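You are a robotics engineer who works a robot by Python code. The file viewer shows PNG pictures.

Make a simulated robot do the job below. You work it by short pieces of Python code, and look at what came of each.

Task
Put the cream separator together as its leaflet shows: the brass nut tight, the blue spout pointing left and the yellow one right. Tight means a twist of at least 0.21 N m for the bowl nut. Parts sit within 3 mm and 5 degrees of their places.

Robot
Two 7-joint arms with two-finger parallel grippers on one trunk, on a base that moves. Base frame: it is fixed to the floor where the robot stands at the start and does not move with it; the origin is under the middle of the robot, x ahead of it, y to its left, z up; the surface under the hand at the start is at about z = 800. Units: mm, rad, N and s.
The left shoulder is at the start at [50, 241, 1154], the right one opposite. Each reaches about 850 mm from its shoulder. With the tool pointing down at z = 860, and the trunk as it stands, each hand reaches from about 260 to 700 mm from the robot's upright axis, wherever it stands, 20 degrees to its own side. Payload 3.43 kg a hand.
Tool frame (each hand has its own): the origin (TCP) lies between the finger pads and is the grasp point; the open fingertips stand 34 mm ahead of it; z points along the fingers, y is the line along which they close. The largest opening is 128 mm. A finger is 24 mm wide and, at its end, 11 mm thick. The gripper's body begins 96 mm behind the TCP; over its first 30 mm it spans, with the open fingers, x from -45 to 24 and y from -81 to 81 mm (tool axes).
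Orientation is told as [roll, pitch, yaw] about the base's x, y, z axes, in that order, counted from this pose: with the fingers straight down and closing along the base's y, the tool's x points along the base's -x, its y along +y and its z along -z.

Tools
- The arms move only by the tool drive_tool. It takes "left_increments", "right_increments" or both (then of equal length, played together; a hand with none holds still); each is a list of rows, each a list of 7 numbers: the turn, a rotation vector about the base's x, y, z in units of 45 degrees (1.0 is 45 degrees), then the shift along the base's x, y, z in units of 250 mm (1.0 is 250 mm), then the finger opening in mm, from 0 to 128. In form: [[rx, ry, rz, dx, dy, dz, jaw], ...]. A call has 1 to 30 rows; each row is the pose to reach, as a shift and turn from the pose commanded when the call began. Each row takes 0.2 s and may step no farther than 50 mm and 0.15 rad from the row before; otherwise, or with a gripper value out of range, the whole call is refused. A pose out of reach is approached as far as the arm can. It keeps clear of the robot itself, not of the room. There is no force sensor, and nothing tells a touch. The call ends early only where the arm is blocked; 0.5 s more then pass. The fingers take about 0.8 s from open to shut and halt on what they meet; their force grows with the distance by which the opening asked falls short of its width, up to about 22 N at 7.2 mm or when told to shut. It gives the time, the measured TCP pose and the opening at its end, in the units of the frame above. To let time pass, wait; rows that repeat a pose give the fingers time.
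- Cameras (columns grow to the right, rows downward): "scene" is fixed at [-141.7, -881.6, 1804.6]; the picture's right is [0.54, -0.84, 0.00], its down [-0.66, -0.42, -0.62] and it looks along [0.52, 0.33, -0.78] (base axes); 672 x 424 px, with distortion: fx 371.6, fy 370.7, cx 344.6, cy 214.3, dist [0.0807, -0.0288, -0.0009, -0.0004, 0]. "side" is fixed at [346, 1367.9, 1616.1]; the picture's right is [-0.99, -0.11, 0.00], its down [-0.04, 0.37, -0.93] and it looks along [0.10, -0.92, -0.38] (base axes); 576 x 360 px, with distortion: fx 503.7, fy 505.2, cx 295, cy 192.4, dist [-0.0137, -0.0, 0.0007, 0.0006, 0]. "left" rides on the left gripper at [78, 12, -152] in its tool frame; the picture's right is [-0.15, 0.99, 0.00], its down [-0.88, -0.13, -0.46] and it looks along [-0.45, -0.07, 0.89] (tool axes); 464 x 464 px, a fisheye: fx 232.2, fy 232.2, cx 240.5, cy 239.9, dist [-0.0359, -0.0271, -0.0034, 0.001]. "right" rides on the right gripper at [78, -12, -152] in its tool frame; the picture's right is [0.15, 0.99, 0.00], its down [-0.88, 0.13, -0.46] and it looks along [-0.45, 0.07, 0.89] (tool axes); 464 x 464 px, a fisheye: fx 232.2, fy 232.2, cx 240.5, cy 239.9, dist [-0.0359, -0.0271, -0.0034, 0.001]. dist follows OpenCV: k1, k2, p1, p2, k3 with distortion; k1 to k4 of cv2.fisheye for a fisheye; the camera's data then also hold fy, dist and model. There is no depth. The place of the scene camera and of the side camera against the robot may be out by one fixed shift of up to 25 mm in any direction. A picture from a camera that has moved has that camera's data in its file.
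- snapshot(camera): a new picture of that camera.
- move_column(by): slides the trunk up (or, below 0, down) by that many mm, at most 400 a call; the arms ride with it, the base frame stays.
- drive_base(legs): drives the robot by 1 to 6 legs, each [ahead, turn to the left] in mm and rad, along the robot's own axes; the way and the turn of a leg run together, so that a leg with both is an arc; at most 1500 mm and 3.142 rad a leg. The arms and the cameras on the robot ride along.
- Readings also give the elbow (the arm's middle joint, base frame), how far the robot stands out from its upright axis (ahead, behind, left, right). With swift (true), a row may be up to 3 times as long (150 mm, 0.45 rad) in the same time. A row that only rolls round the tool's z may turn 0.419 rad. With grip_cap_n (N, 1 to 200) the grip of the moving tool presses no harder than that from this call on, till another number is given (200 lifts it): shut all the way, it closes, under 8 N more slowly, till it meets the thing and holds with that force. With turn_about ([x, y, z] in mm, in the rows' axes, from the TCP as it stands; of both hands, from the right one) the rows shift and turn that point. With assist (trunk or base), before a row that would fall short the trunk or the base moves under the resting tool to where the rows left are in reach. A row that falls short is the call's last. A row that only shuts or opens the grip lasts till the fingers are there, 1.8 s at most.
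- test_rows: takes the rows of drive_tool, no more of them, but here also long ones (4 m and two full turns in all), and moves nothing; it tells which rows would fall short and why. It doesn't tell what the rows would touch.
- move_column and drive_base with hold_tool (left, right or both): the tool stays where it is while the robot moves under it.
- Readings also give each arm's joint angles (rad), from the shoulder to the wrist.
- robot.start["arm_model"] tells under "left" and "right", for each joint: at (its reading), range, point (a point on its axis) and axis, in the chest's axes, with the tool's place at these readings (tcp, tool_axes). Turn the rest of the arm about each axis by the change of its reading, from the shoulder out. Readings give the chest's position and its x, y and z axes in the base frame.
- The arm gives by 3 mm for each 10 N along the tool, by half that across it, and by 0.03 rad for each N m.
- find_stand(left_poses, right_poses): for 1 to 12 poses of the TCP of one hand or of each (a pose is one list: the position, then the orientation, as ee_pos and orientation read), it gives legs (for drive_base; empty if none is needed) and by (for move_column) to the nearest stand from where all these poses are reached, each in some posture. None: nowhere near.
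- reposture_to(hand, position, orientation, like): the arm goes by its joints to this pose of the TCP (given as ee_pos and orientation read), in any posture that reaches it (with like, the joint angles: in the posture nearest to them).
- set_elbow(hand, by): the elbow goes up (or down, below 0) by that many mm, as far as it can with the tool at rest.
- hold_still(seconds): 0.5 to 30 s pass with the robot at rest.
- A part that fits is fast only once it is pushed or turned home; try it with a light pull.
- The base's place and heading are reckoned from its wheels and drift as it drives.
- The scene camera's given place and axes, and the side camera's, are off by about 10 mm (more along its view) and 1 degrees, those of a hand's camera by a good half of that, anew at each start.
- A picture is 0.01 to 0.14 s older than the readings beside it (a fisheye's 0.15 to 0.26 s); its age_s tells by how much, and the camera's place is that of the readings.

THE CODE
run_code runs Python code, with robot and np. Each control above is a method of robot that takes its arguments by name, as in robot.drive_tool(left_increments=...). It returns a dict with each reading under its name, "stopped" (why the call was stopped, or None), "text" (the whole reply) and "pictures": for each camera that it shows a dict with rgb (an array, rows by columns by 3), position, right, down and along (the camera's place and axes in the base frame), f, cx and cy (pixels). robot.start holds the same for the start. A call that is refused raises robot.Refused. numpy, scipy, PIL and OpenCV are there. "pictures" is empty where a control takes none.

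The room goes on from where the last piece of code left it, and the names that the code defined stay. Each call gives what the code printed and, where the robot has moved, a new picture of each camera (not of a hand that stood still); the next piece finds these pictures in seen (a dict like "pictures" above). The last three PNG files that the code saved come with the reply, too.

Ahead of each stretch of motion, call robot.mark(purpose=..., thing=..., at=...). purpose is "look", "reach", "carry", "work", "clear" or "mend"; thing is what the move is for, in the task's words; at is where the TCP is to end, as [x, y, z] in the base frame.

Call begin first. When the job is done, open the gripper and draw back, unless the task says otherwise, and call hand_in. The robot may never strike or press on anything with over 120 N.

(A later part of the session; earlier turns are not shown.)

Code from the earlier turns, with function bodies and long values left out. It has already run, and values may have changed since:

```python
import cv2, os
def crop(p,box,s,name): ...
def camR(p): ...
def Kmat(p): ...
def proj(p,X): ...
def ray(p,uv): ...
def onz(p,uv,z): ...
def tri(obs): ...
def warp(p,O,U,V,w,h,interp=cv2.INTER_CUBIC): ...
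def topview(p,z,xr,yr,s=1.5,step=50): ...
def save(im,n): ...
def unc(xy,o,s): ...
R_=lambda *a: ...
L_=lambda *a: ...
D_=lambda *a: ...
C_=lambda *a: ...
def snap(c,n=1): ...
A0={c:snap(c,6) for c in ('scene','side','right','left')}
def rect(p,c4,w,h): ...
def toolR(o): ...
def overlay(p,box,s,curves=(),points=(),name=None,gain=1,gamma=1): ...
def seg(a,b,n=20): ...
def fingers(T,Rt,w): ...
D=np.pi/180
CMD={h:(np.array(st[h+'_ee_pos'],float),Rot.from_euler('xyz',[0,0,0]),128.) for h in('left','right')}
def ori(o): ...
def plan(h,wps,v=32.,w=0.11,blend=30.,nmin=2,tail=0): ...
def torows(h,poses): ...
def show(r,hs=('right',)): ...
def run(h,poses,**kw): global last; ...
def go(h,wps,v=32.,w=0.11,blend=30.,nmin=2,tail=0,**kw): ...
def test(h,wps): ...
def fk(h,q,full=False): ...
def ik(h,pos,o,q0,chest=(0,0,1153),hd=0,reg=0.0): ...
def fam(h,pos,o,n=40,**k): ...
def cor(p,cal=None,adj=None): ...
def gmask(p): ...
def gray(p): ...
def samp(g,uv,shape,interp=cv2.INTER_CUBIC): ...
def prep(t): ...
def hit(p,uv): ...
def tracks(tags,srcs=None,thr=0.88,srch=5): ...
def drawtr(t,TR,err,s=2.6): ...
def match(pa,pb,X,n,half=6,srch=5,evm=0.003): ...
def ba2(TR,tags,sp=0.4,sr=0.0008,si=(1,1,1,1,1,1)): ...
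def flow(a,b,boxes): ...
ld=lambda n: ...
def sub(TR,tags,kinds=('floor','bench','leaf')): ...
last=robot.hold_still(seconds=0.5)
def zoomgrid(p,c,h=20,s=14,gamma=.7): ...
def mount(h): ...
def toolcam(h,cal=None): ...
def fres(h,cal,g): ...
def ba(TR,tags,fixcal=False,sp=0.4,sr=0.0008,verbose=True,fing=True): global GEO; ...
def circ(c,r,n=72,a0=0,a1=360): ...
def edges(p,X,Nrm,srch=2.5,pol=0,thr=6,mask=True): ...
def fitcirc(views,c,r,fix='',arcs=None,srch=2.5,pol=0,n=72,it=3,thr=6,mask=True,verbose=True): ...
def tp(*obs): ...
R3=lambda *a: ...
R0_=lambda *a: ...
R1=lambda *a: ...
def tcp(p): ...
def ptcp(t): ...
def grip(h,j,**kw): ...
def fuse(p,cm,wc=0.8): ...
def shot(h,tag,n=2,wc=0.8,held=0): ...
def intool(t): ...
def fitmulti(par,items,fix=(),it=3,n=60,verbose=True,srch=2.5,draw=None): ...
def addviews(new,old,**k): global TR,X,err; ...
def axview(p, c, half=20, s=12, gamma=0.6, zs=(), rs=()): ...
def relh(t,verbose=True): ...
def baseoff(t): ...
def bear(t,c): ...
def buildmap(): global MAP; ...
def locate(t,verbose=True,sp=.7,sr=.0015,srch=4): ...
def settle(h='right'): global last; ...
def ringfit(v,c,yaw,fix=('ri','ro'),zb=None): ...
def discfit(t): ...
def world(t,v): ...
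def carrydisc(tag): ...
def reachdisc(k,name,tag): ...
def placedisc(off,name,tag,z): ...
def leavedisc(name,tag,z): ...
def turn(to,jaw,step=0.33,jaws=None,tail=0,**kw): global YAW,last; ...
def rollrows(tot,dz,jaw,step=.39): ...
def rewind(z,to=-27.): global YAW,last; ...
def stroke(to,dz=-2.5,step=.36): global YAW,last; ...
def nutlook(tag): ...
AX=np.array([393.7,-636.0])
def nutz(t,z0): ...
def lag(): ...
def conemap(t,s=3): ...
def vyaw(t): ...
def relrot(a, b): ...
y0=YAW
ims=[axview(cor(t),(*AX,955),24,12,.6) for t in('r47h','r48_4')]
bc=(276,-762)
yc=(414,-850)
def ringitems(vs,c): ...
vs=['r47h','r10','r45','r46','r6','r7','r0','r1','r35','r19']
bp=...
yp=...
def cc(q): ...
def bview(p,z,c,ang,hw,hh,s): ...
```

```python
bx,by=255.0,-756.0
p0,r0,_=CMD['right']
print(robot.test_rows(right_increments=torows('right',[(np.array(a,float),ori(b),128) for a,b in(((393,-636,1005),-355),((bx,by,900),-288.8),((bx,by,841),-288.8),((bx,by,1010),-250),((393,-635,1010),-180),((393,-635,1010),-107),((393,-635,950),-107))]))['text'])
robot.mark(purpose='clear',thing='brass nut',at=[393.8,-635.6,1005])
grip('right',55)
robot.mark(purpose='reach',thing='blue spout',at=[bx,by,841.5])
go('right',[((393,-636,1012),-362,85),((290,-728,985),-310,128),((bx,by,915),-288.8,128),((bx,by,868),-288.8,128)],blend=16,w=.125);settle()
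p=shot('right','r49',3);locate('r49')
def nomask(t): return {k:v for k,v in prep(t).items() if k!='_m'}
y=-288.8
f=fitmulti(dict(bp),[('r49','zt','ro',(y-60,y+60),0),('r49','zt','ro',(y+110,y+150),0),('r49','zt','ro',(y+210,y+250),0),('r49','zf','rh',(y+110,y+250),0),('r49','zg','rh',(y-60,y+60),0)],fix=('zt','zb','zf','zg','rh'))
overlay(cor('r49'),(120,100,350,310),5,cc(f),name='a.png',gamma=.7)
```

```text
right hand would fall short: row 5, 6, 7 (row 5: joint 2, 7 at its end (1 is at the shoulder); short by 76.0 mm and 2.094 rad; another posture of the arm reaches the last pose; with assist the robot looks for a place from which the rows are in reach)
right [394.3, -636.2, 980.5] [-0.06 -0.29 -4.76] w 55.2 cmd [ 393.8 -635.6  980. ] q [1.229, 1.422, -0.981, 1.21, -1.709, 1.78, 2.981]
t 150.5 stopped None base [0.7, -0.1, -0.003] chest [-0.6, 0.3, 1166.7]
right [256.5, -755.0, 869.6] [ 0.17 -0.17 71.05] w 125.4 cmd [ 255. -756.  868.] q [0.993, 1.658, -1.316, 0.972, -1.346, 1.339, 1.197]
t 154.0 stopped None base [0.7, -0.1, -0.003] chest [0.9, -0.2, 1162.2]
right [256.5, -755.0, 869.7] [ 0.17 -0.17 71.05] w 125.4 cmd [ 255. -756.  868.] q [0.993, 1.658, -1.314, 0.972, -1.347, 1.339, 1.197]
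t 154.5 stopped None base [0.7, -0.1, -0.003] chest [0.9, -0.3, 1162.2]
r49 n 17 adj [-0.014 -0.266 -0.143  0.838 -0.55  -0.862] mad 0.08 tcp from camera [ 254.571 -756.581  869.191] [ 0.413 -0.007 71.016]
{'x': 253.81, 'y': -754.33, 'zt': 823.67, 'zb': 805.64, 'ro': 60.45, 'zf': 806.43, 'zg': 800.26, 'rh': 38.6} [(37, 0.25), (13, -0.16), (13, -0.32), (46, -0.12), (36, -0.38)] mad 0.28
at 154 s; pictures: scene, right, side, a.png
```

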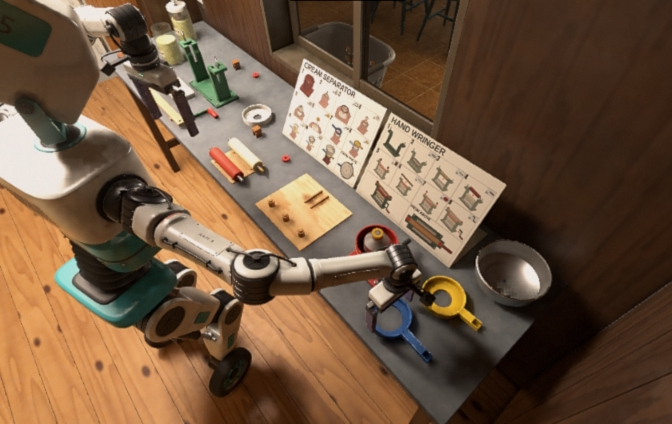

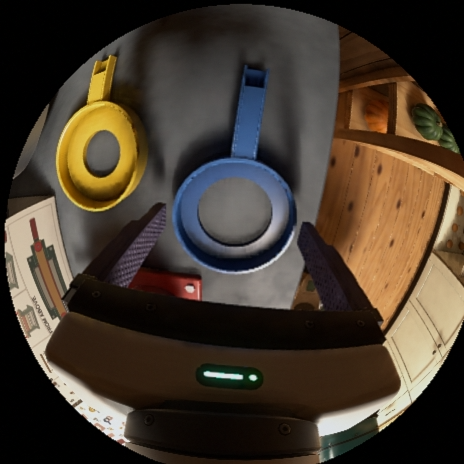

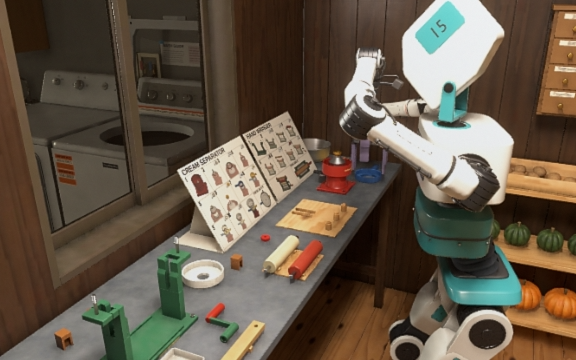

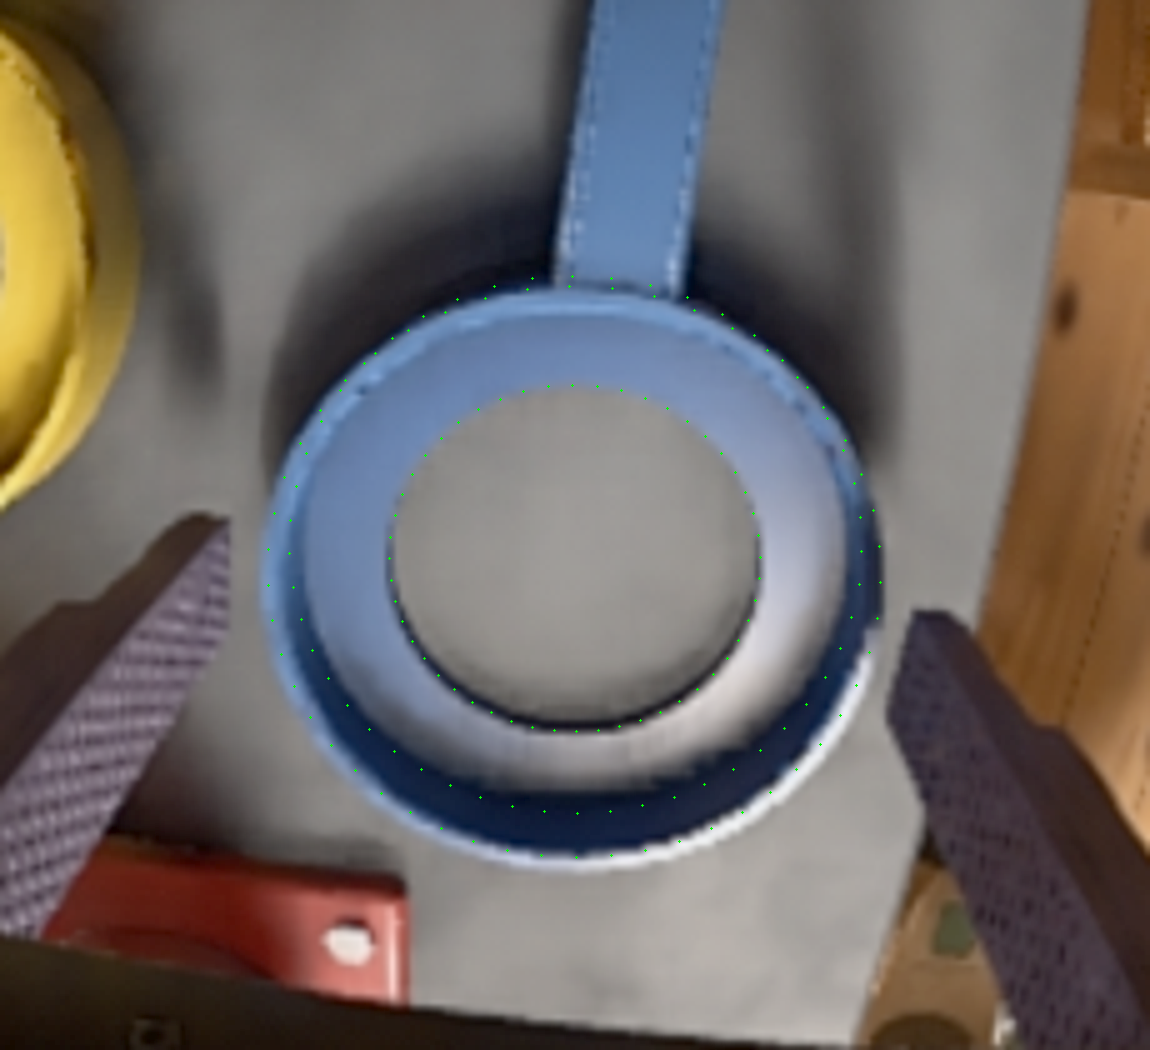

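```python
def torows(h,poses):
    p0,r0,_=CMD[h];out=[];prev=np.zeros(3)
    for p,r,j in poses:
        v=(r*r0.inv()).as_rotvec();n=np.linalg.norm(v)
        if n>1e-6:
            v=min([v*(n+k*2*np.pi)/n for k in(-1,0,1)],key=lambda a:np.linalg.norm(a-prev))
        prev=v;out.append([*map(float,v/(np.pi/4)),*map(float,(p-p0)/250),float(np.clip(j,0,128))])
    return out
def spoutfit(q,z0,rh,fix=('ro',),ro=61.2,dzf=17.5):
    it=[(q,'zt','ro',(-80,70),0),(q,'zt','ro',(95,150),0),(q,'zt','ro',(200,265),0),(q,'zf','rh',(100,250),0)]
    return fitmulti(dict(x=0,y=0,zt=z0,ro=ro,zf=z0-dzf,rh=rh),it,fix=fix,srch=3,it=4)
q=intool('r49');f=spoutfit(q,-45,38.6,fix=('zt','zf'));f=spoutfit(q,-45,38.6,fix=('ro','rh'))
overlay(q,(120,40,350,310),4.4,[circ((f['x'],f['y'],f['zt']),f['ro']),circ((f['x'],f['y'],f['zf']),f['rh'])],name='a.png',gamma=.7)
save(bview(q,f['zt']-2,(f['x'],f['y']),180,(70,165),70,5),'b.png')
print(robot.test_rows(right_increments=torows('right',[(np.array(a,float),ori(b),128) for a,b in(((bx,by,841),-288.8),((bx,by,1010),-250),((393,-635,1010),-180),((393,-635,1010),-107),((393,-635,950),-107))]))['text'])
```

```text
{'x': 1.49, 'y': 1.14, 'zt': -45.0, 'ro': 60.25, 'zf': -62.5, 'rh': 38.43} [(44, 0.26), (18, -0.37), (20, -0.22), (50, -0.01)] mad 0.28
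{'x': 1.88, 'y': 1.12, 'zt': -47.07, 'ro': 61.2, 'zf': -62.71, 'rh': 38.6} [(42, 0.09), (18, 0.17), (20, 0.39), (50, -0.11)] mad 0.25
every row is in reach
at 154 s; pictures: scene, side, a.png, b.png
```

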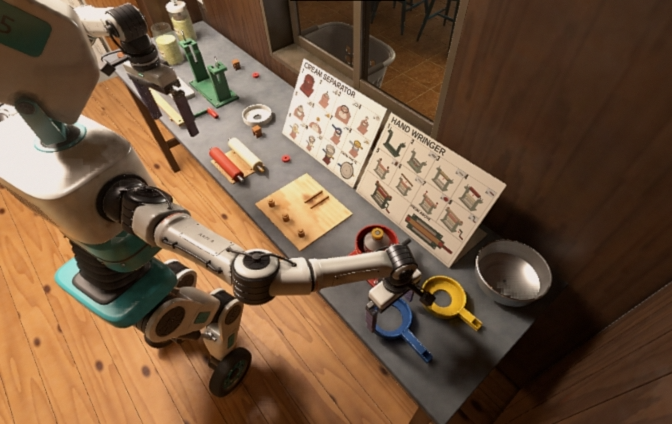

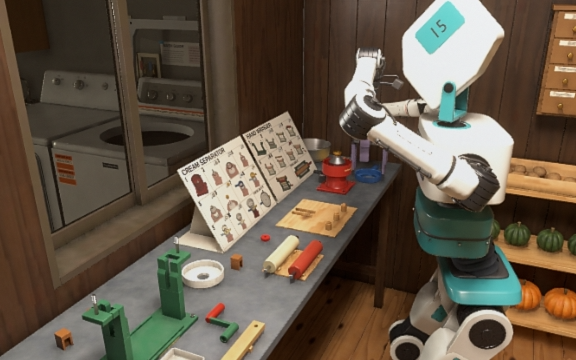

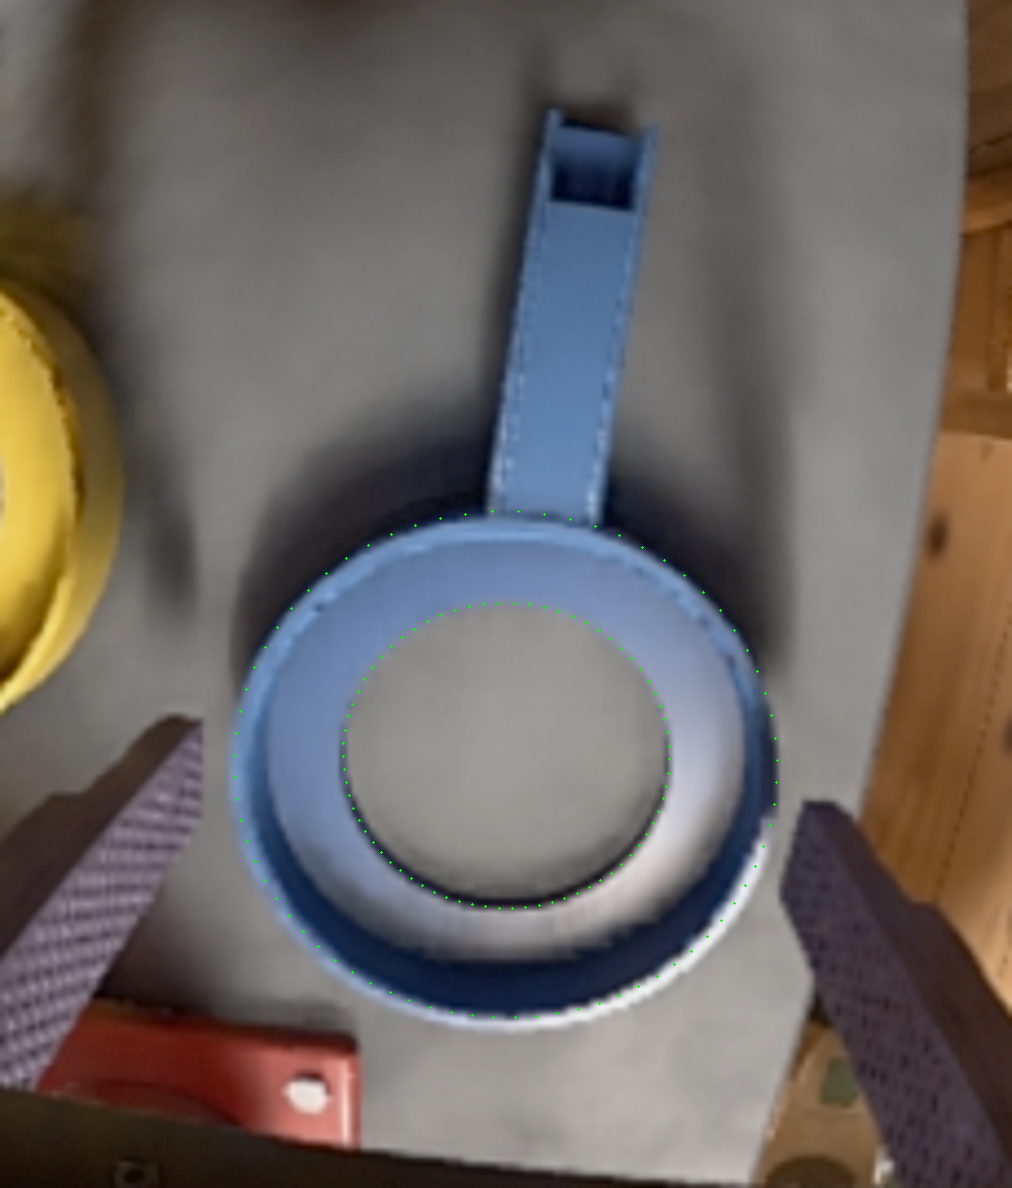

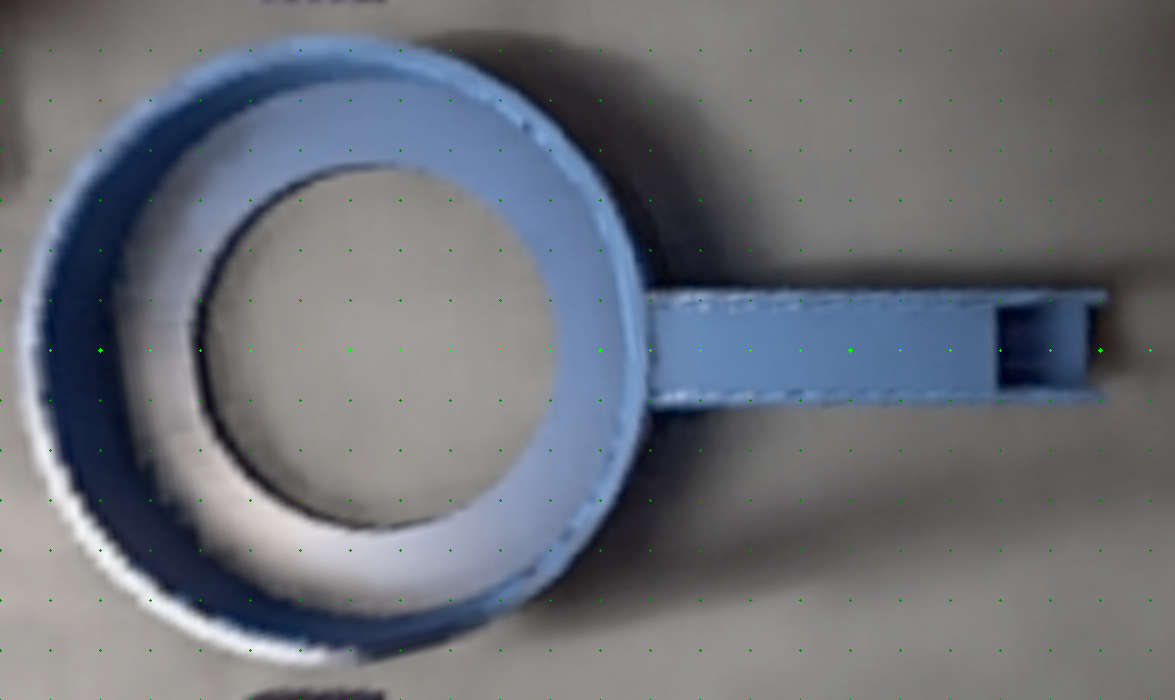

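```python
c=np.array([bx-.5,by+2.0]);o=ori(-288.8)
run('right',[(np.array([*c,867.]),o,121.),(np.array([*c,866.]),o,128.),(np.array([*c,864.]),o,128.)])
if last['right_gripper_width']<127: settle()
assert last['right_gripper_width']>127
go('right',[((*c,840.8),-288.8,128)],v=9)
p=shot('right','r50',2);q=intool('r50');f=spoutfit(q,-18,38.6,fix=('ro','rh'))
overlay(q,(120,100,350,310),4.4,[circ((f['x'],f['y'],f['zt']),f['ro']),circ((f['x'],f['y'],f['zf']),f['rh'])],name='a.png',gamma=.7)
```

```text
right [254.6, -751.7, 864.9] [ 0.17 -0.17 71.05] w 128.0 cmd [ 254.5 -754.   864. ] q [0.984, 1.665, -1.326, 0.991, -1.335, 1.321, 1.206]
t 155.5 stopped None base [0.7, -0.1, -0.003] chest [0.9, -0.3, 1162.2]
right [254.3, -753.2, 840.3] [ 0.17 -0.06 71.05] w 128.0 cmd [ 254.5 -754.   840.8] q [0.948, 1.639, -1.372, 0.967, -1.288, 1.253, 1.189]
t 157.0 stopped None base [0.7, -0.1, -0.003] chest [0.9, -0.3, 1162.2]
{'x': -0.21, 'y': -0.84, 'zt': -18.83, 'ro': 61.2, 'zf': -34.72, 'rh': 38.6} [(40, 0.12), (18, 0.02), (18, 0.52), (50, -0.06)] mad 0.28
at 157 s; pictures: scene, right, side, a.png
```

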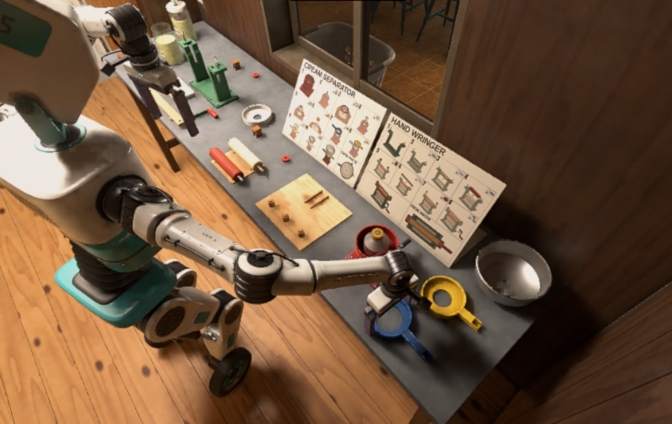

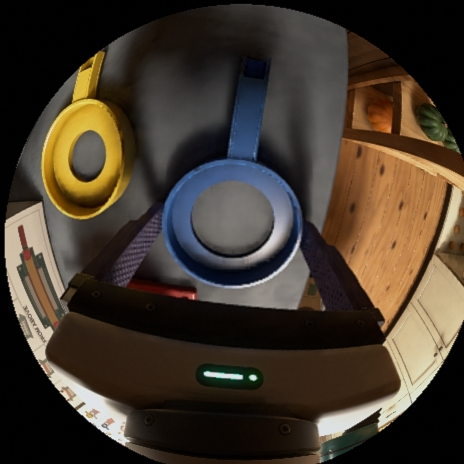

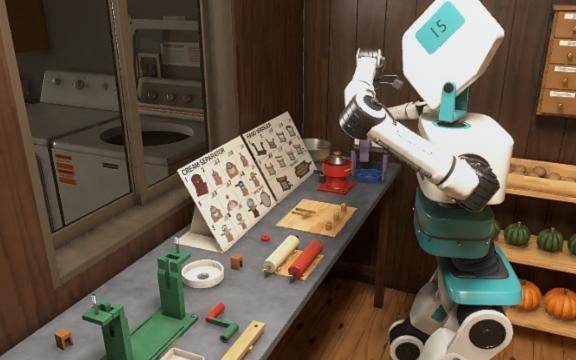

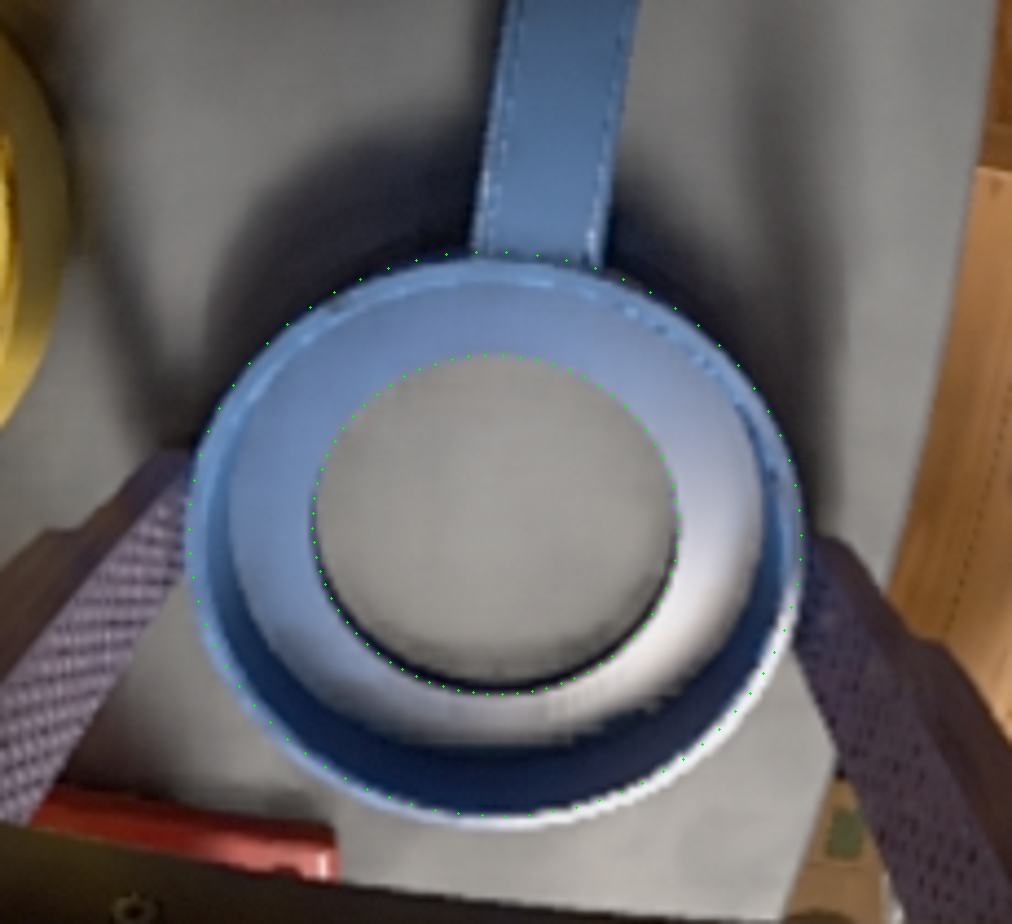

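```python
grip('right',0)
assert 117<last['right_gripper_width']<125
p=shot('right','r51',2);f51=spoutfit(intool('r51'),-18,38.6,fix=('ro','rh'))
robot.mark(purpose='carry',thing='blue spout',at=[393.4,-635.6,949.5])
go('right',[((*c,900),-288.8,0),((265,-745,1012),-258,0),((335,-688,1016),-190,0),((393.4,-635.6,1016),-115,0),((393.4,-635.6,1005),-107,0),((393.4,-635.6,963),-107,0)],blend=14,w=.13);settle()
p=shot('right','r52',4,held=82);q=intool('r52');f=spoutfit(q,-18,38.6,fix=('ro','rh'))
overlay(q,(120,100,350,310),4.8,[circ((f['x'],f['y'],f['zt']),f['ro']),circ((f['x'],f['y'],f['zf']),f['rh'])],name='a.png',gamma=.7)
```

```text
right [254.4, -753.1, 840.1] [ 0.06 -0.06 71.05] w 120.6 cmd [ 254.5 -754.   840.8] q [0.948, 1.639, -1.372, 0.969, -1.288, 1.251, 1.19]
t 158.2 stopped None base [0.7, -0.1, -0.003] chest [0.9, -0.3, 1162.2]
{'x': 0.27, 'y': 0.23, 'zt': -18.3, 'ro': 61.2, 'zf': -36.09, 'rh': 38.6} [(39, 0.13), (13, 0.13), (20, 0.27), (50, -0.2)] mad 0.29
right [393.4, -635.4, 961.9] [   0.4     0.11 -107.2 ] w 120.6 cmd [ 393.4 -635.6  963. ] q [1.011, 1.419, -0.784, 1.227, -1.728, 1.754, -1.51]
t 164.6 stopped None base [0.7, -0.1, -0.003] chest [0.1, 0.1, 1166.2]
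right [393.3, -635.4, 962.1] [   0.23    0.11 -107.2 ] w 120.6 cmd [ 393.4 -635.6  963. ] q [1.011, 1.419, -0.784, 1.227, -1.728, 1.756, -1.51]
t 165.1 stopped None base [0.7, -0.1, -0.003] chest [0.2, 0.1, 1166.1]
{'x': 0.68, 'y': 0.2, 'zt': -14.62, 'ro': 61.2, 'zf': -37.88, 'rh': 38.6} [(39, -0.0), (17, 0.1), (17, 0.07), (40, -0.2)] mad 0.17
at 165 s; pictures: scene, right, side, a.png
```

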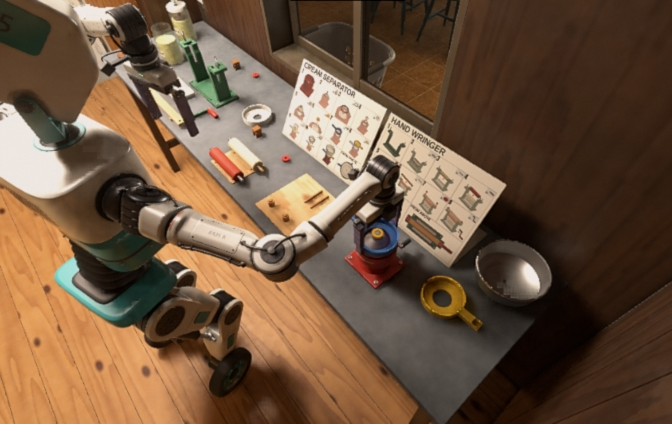

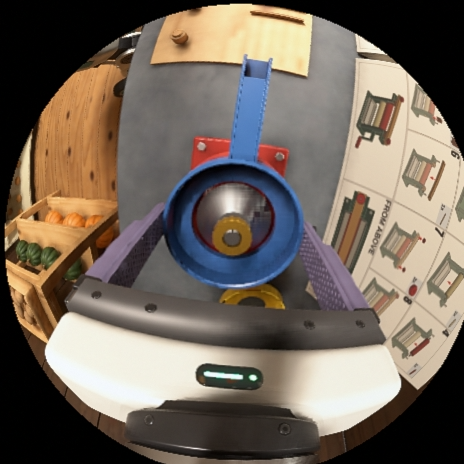

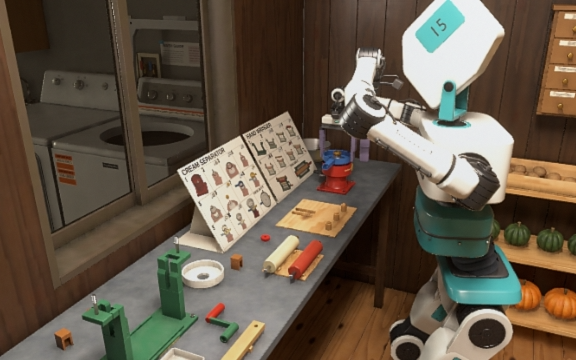

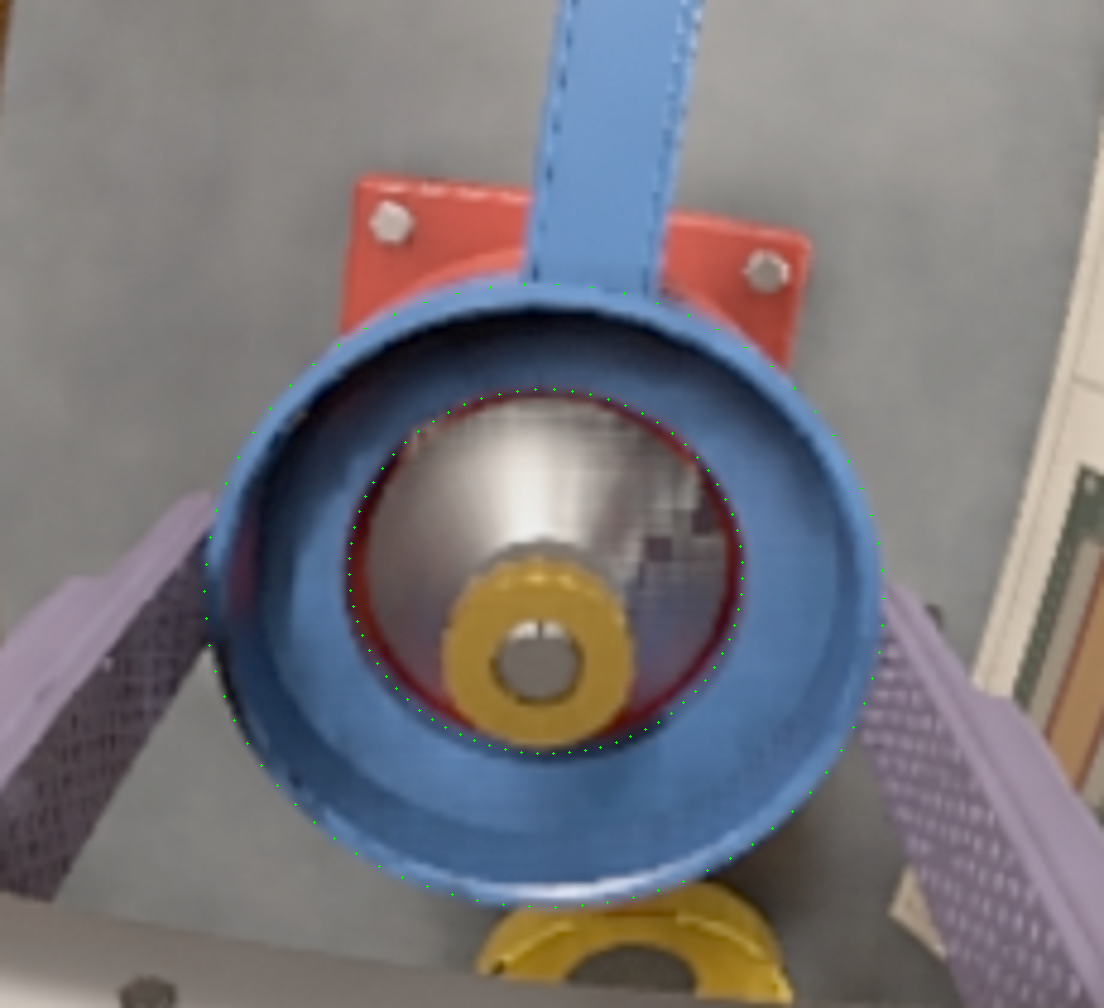

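```python
locate('r52')
q=intool('r52');T=tcp('r52')[0];Tz=T[2]
n1=fitcirc([q],(0,0,957.5-Tz),15.8,fix='z',srch=2,arcs=[(-110,110)])
n2=fitcirc([q],(0,0,958-Tz),7,fix='z',srch=2)
n3=fitcirc([q],(0,0,911.5-Tz),35.5,fix='z',srch=2,arcs=[(60,300)])
for z in(-16.5,):
    g=fitmulti(dict(x=0,y=0,zt=z,ro=60.8,zf=-34,zg=-40.3,rh=38.6,ri=56.6),[(q,'zt','ro',(-70,60),0),(q,'zt','ri',(120,240),1),(q,'zf','rh',(110,250),0)],fix=('zt','zf','zg'),srch=2)
print('world ring',world('r52',(g['x'],g['y'],-30)),'nut',world('r52',n1),'hood',world('r52',n3))
a=bview(intool('r51'),-19,(0,0),180,(70,165),70,4.5);b=bview(q,-19,(0,0),180,(70,165),70,4.5);save(np.vstack([a,b]),'a.png')
```

```text
r52 n 39 adj [ 0.141 -0.219 -0.025 -0.069 -0.099  0.732] mad 0.06 tcp from camera [ 393.861 -635.518  961.296] [   0.393   -0.05  -107.071]
circle [ 1.17  0.06 -3.8  16.08] n [72] mad 0.15
circle [ 1.17  0.2  -3.3   7.94] n [72] mad 0.17
circle [  2.     0.24 -49.8   37.39] n [52] mad 0.4
{'x': 1.08, 'y': 0.19, 'zt': -16.5, 'ro': 62.21, 'zf': -34.0, 'zg': -40.3, 'rh': 39.49, 'ri': 58.01} [(30, 0.0), (40, -0.01), (35, 0.02)] mad 0.21
world ring [ 393.918 -636.691  931.299] nut [ 393.603 -636.669  957.502] hood [ 393.823 -637.639  911.505]
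at 165 s; pictures: a.png
```

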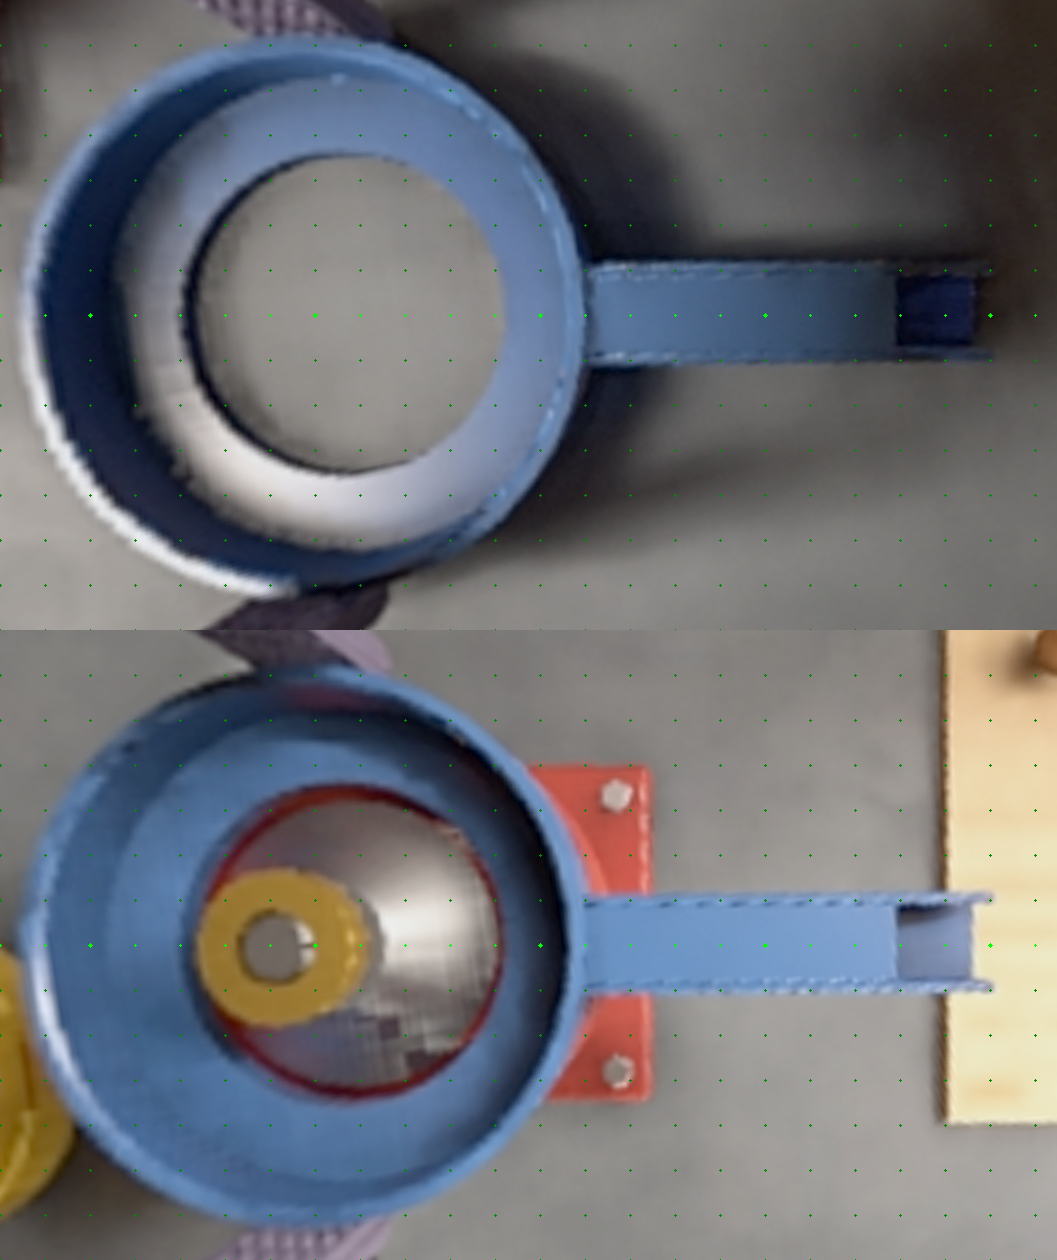

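```python
c=np.array([393.0,-635.3])
go('right',[((*c,958),-107,0),((*c,946.5),-107,0)],v=4,blend=1,tail=1)
p=shot('right','r53',3,held=82);locate('r53')
q=intool('r53')
a=bview(intool('r52'),-19,(0,0),180,(70,165),70,4.5);b=bview(q,-19,(0,0),180,(70,165),70,4.5);save(np.vstack([a,b]),'a.png')
s=snap('side',4);crop(s,(310,135,370,200),12,'b.png')
```

```text
right [392.2, -634.8, 949.5] [   0.17    0.11 -107.2 ] w 120.7 cmd [ 393.  -635.3  946.5] q [0.983, 1.419, -0.794, 1.222, -1.716, 1.721, -1.511]
t 166.8 stopped None base [0.7, -0.1, -0.003] chest [-0.2, 0.6, 1166.2]
r53 n 32 adj [ 0.144 -0.163  0.018  0.484  0.97  -0.313] mad 0.11 tcp from camera [ 393.464 -635.811  948.801] [   0.27    -0.071 -107.097]
at 167 s; pictures: scene, right, side, a.png, b.png
```

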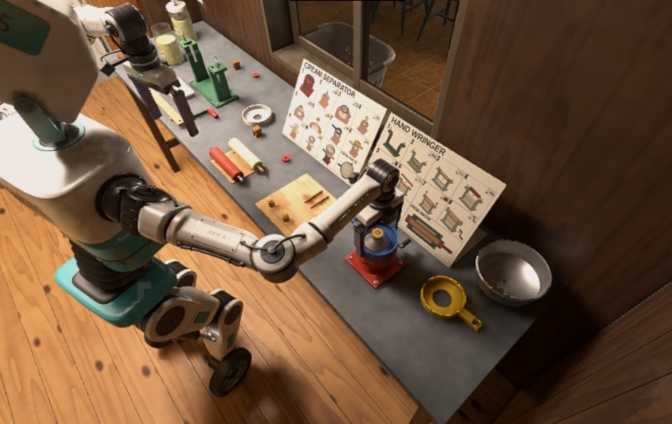

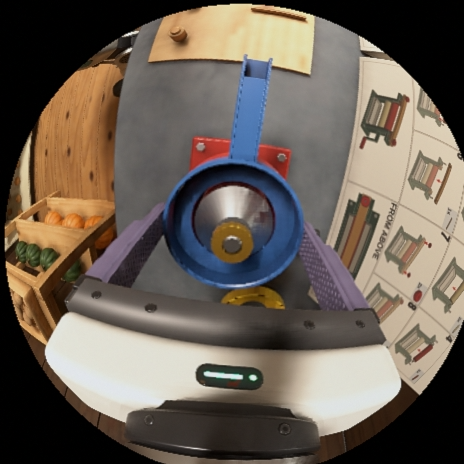

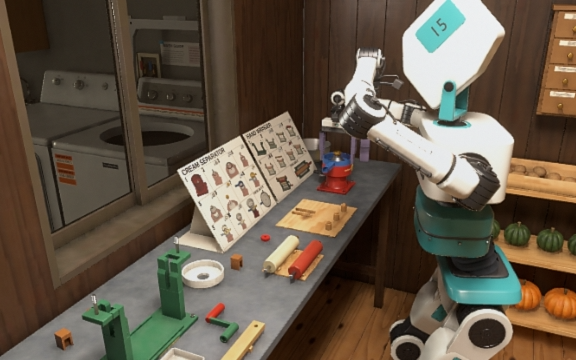

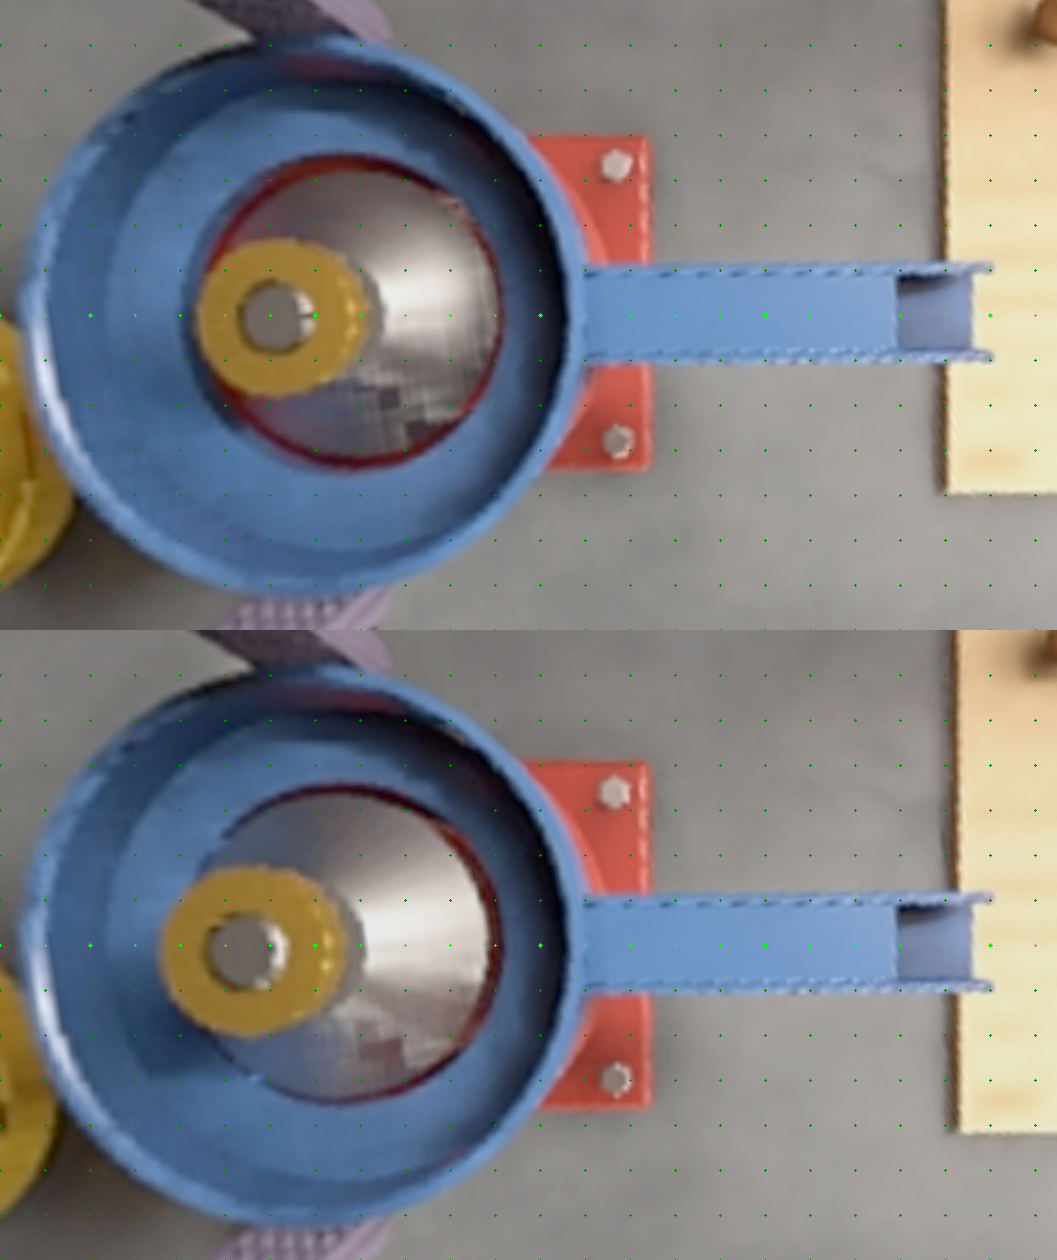

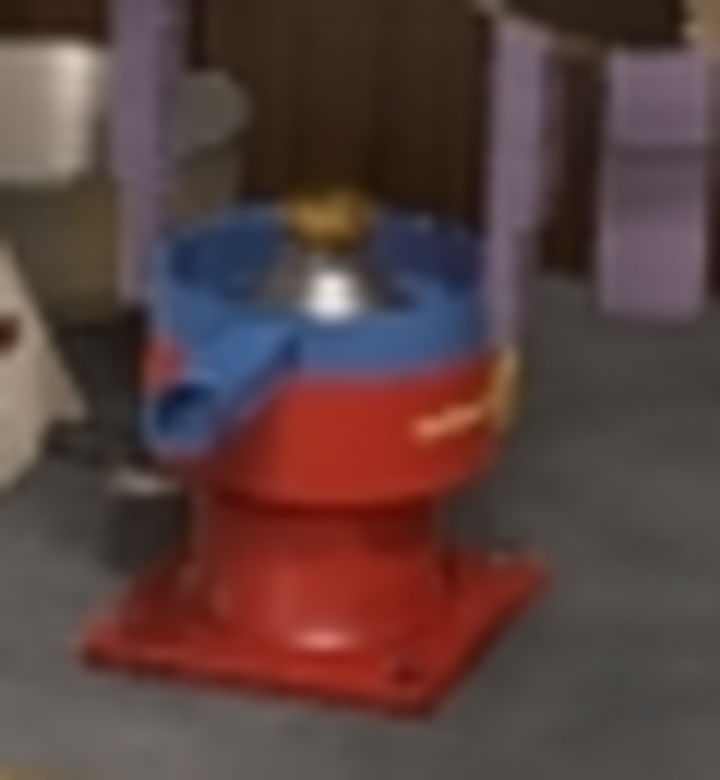

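```python
a=topview(A0['scene'],0,(-1100,900),(-1500,700),.36,200);b=topview(cor('r6'),0,(-1100,900),(-1500,700),.36,200)
c1=topview(cor('r49'),0,(-1100,900),(-1500,700),.36,200);d=topview(A0['side'],0,(-1100,900),(-1500,700),.36,200)
save(np.vstack([np.hstack([a,b]),np.hstack([c1,d])]),'a.png')
tc=(548,-985)
save(np.vstack([np.hstack([axview(p_,(*tc,850),125,2.3,.6,zs=(800,820,840,860,880,900)) for p_ in ps]) for ps in([cor('r47h'),cor('r0'),cor('r40')],[A0['scene'],A0['side'],cor('r1')])]),'b.png')
cu=(742,128)
save(np.vstack([np.hstack([axview(p_,(*cu,815),85,3.3,.9,zs=(800,810,820,830,840)) for p_ in ps]) for ps in([cor('r1'),cor('r3b'),cor('r2')],[cor('l0'),A0['side'],snap('scene',3)])]),'c.png')
```

```text
at 167 s; pictures: a.png, b.png, c.png
```

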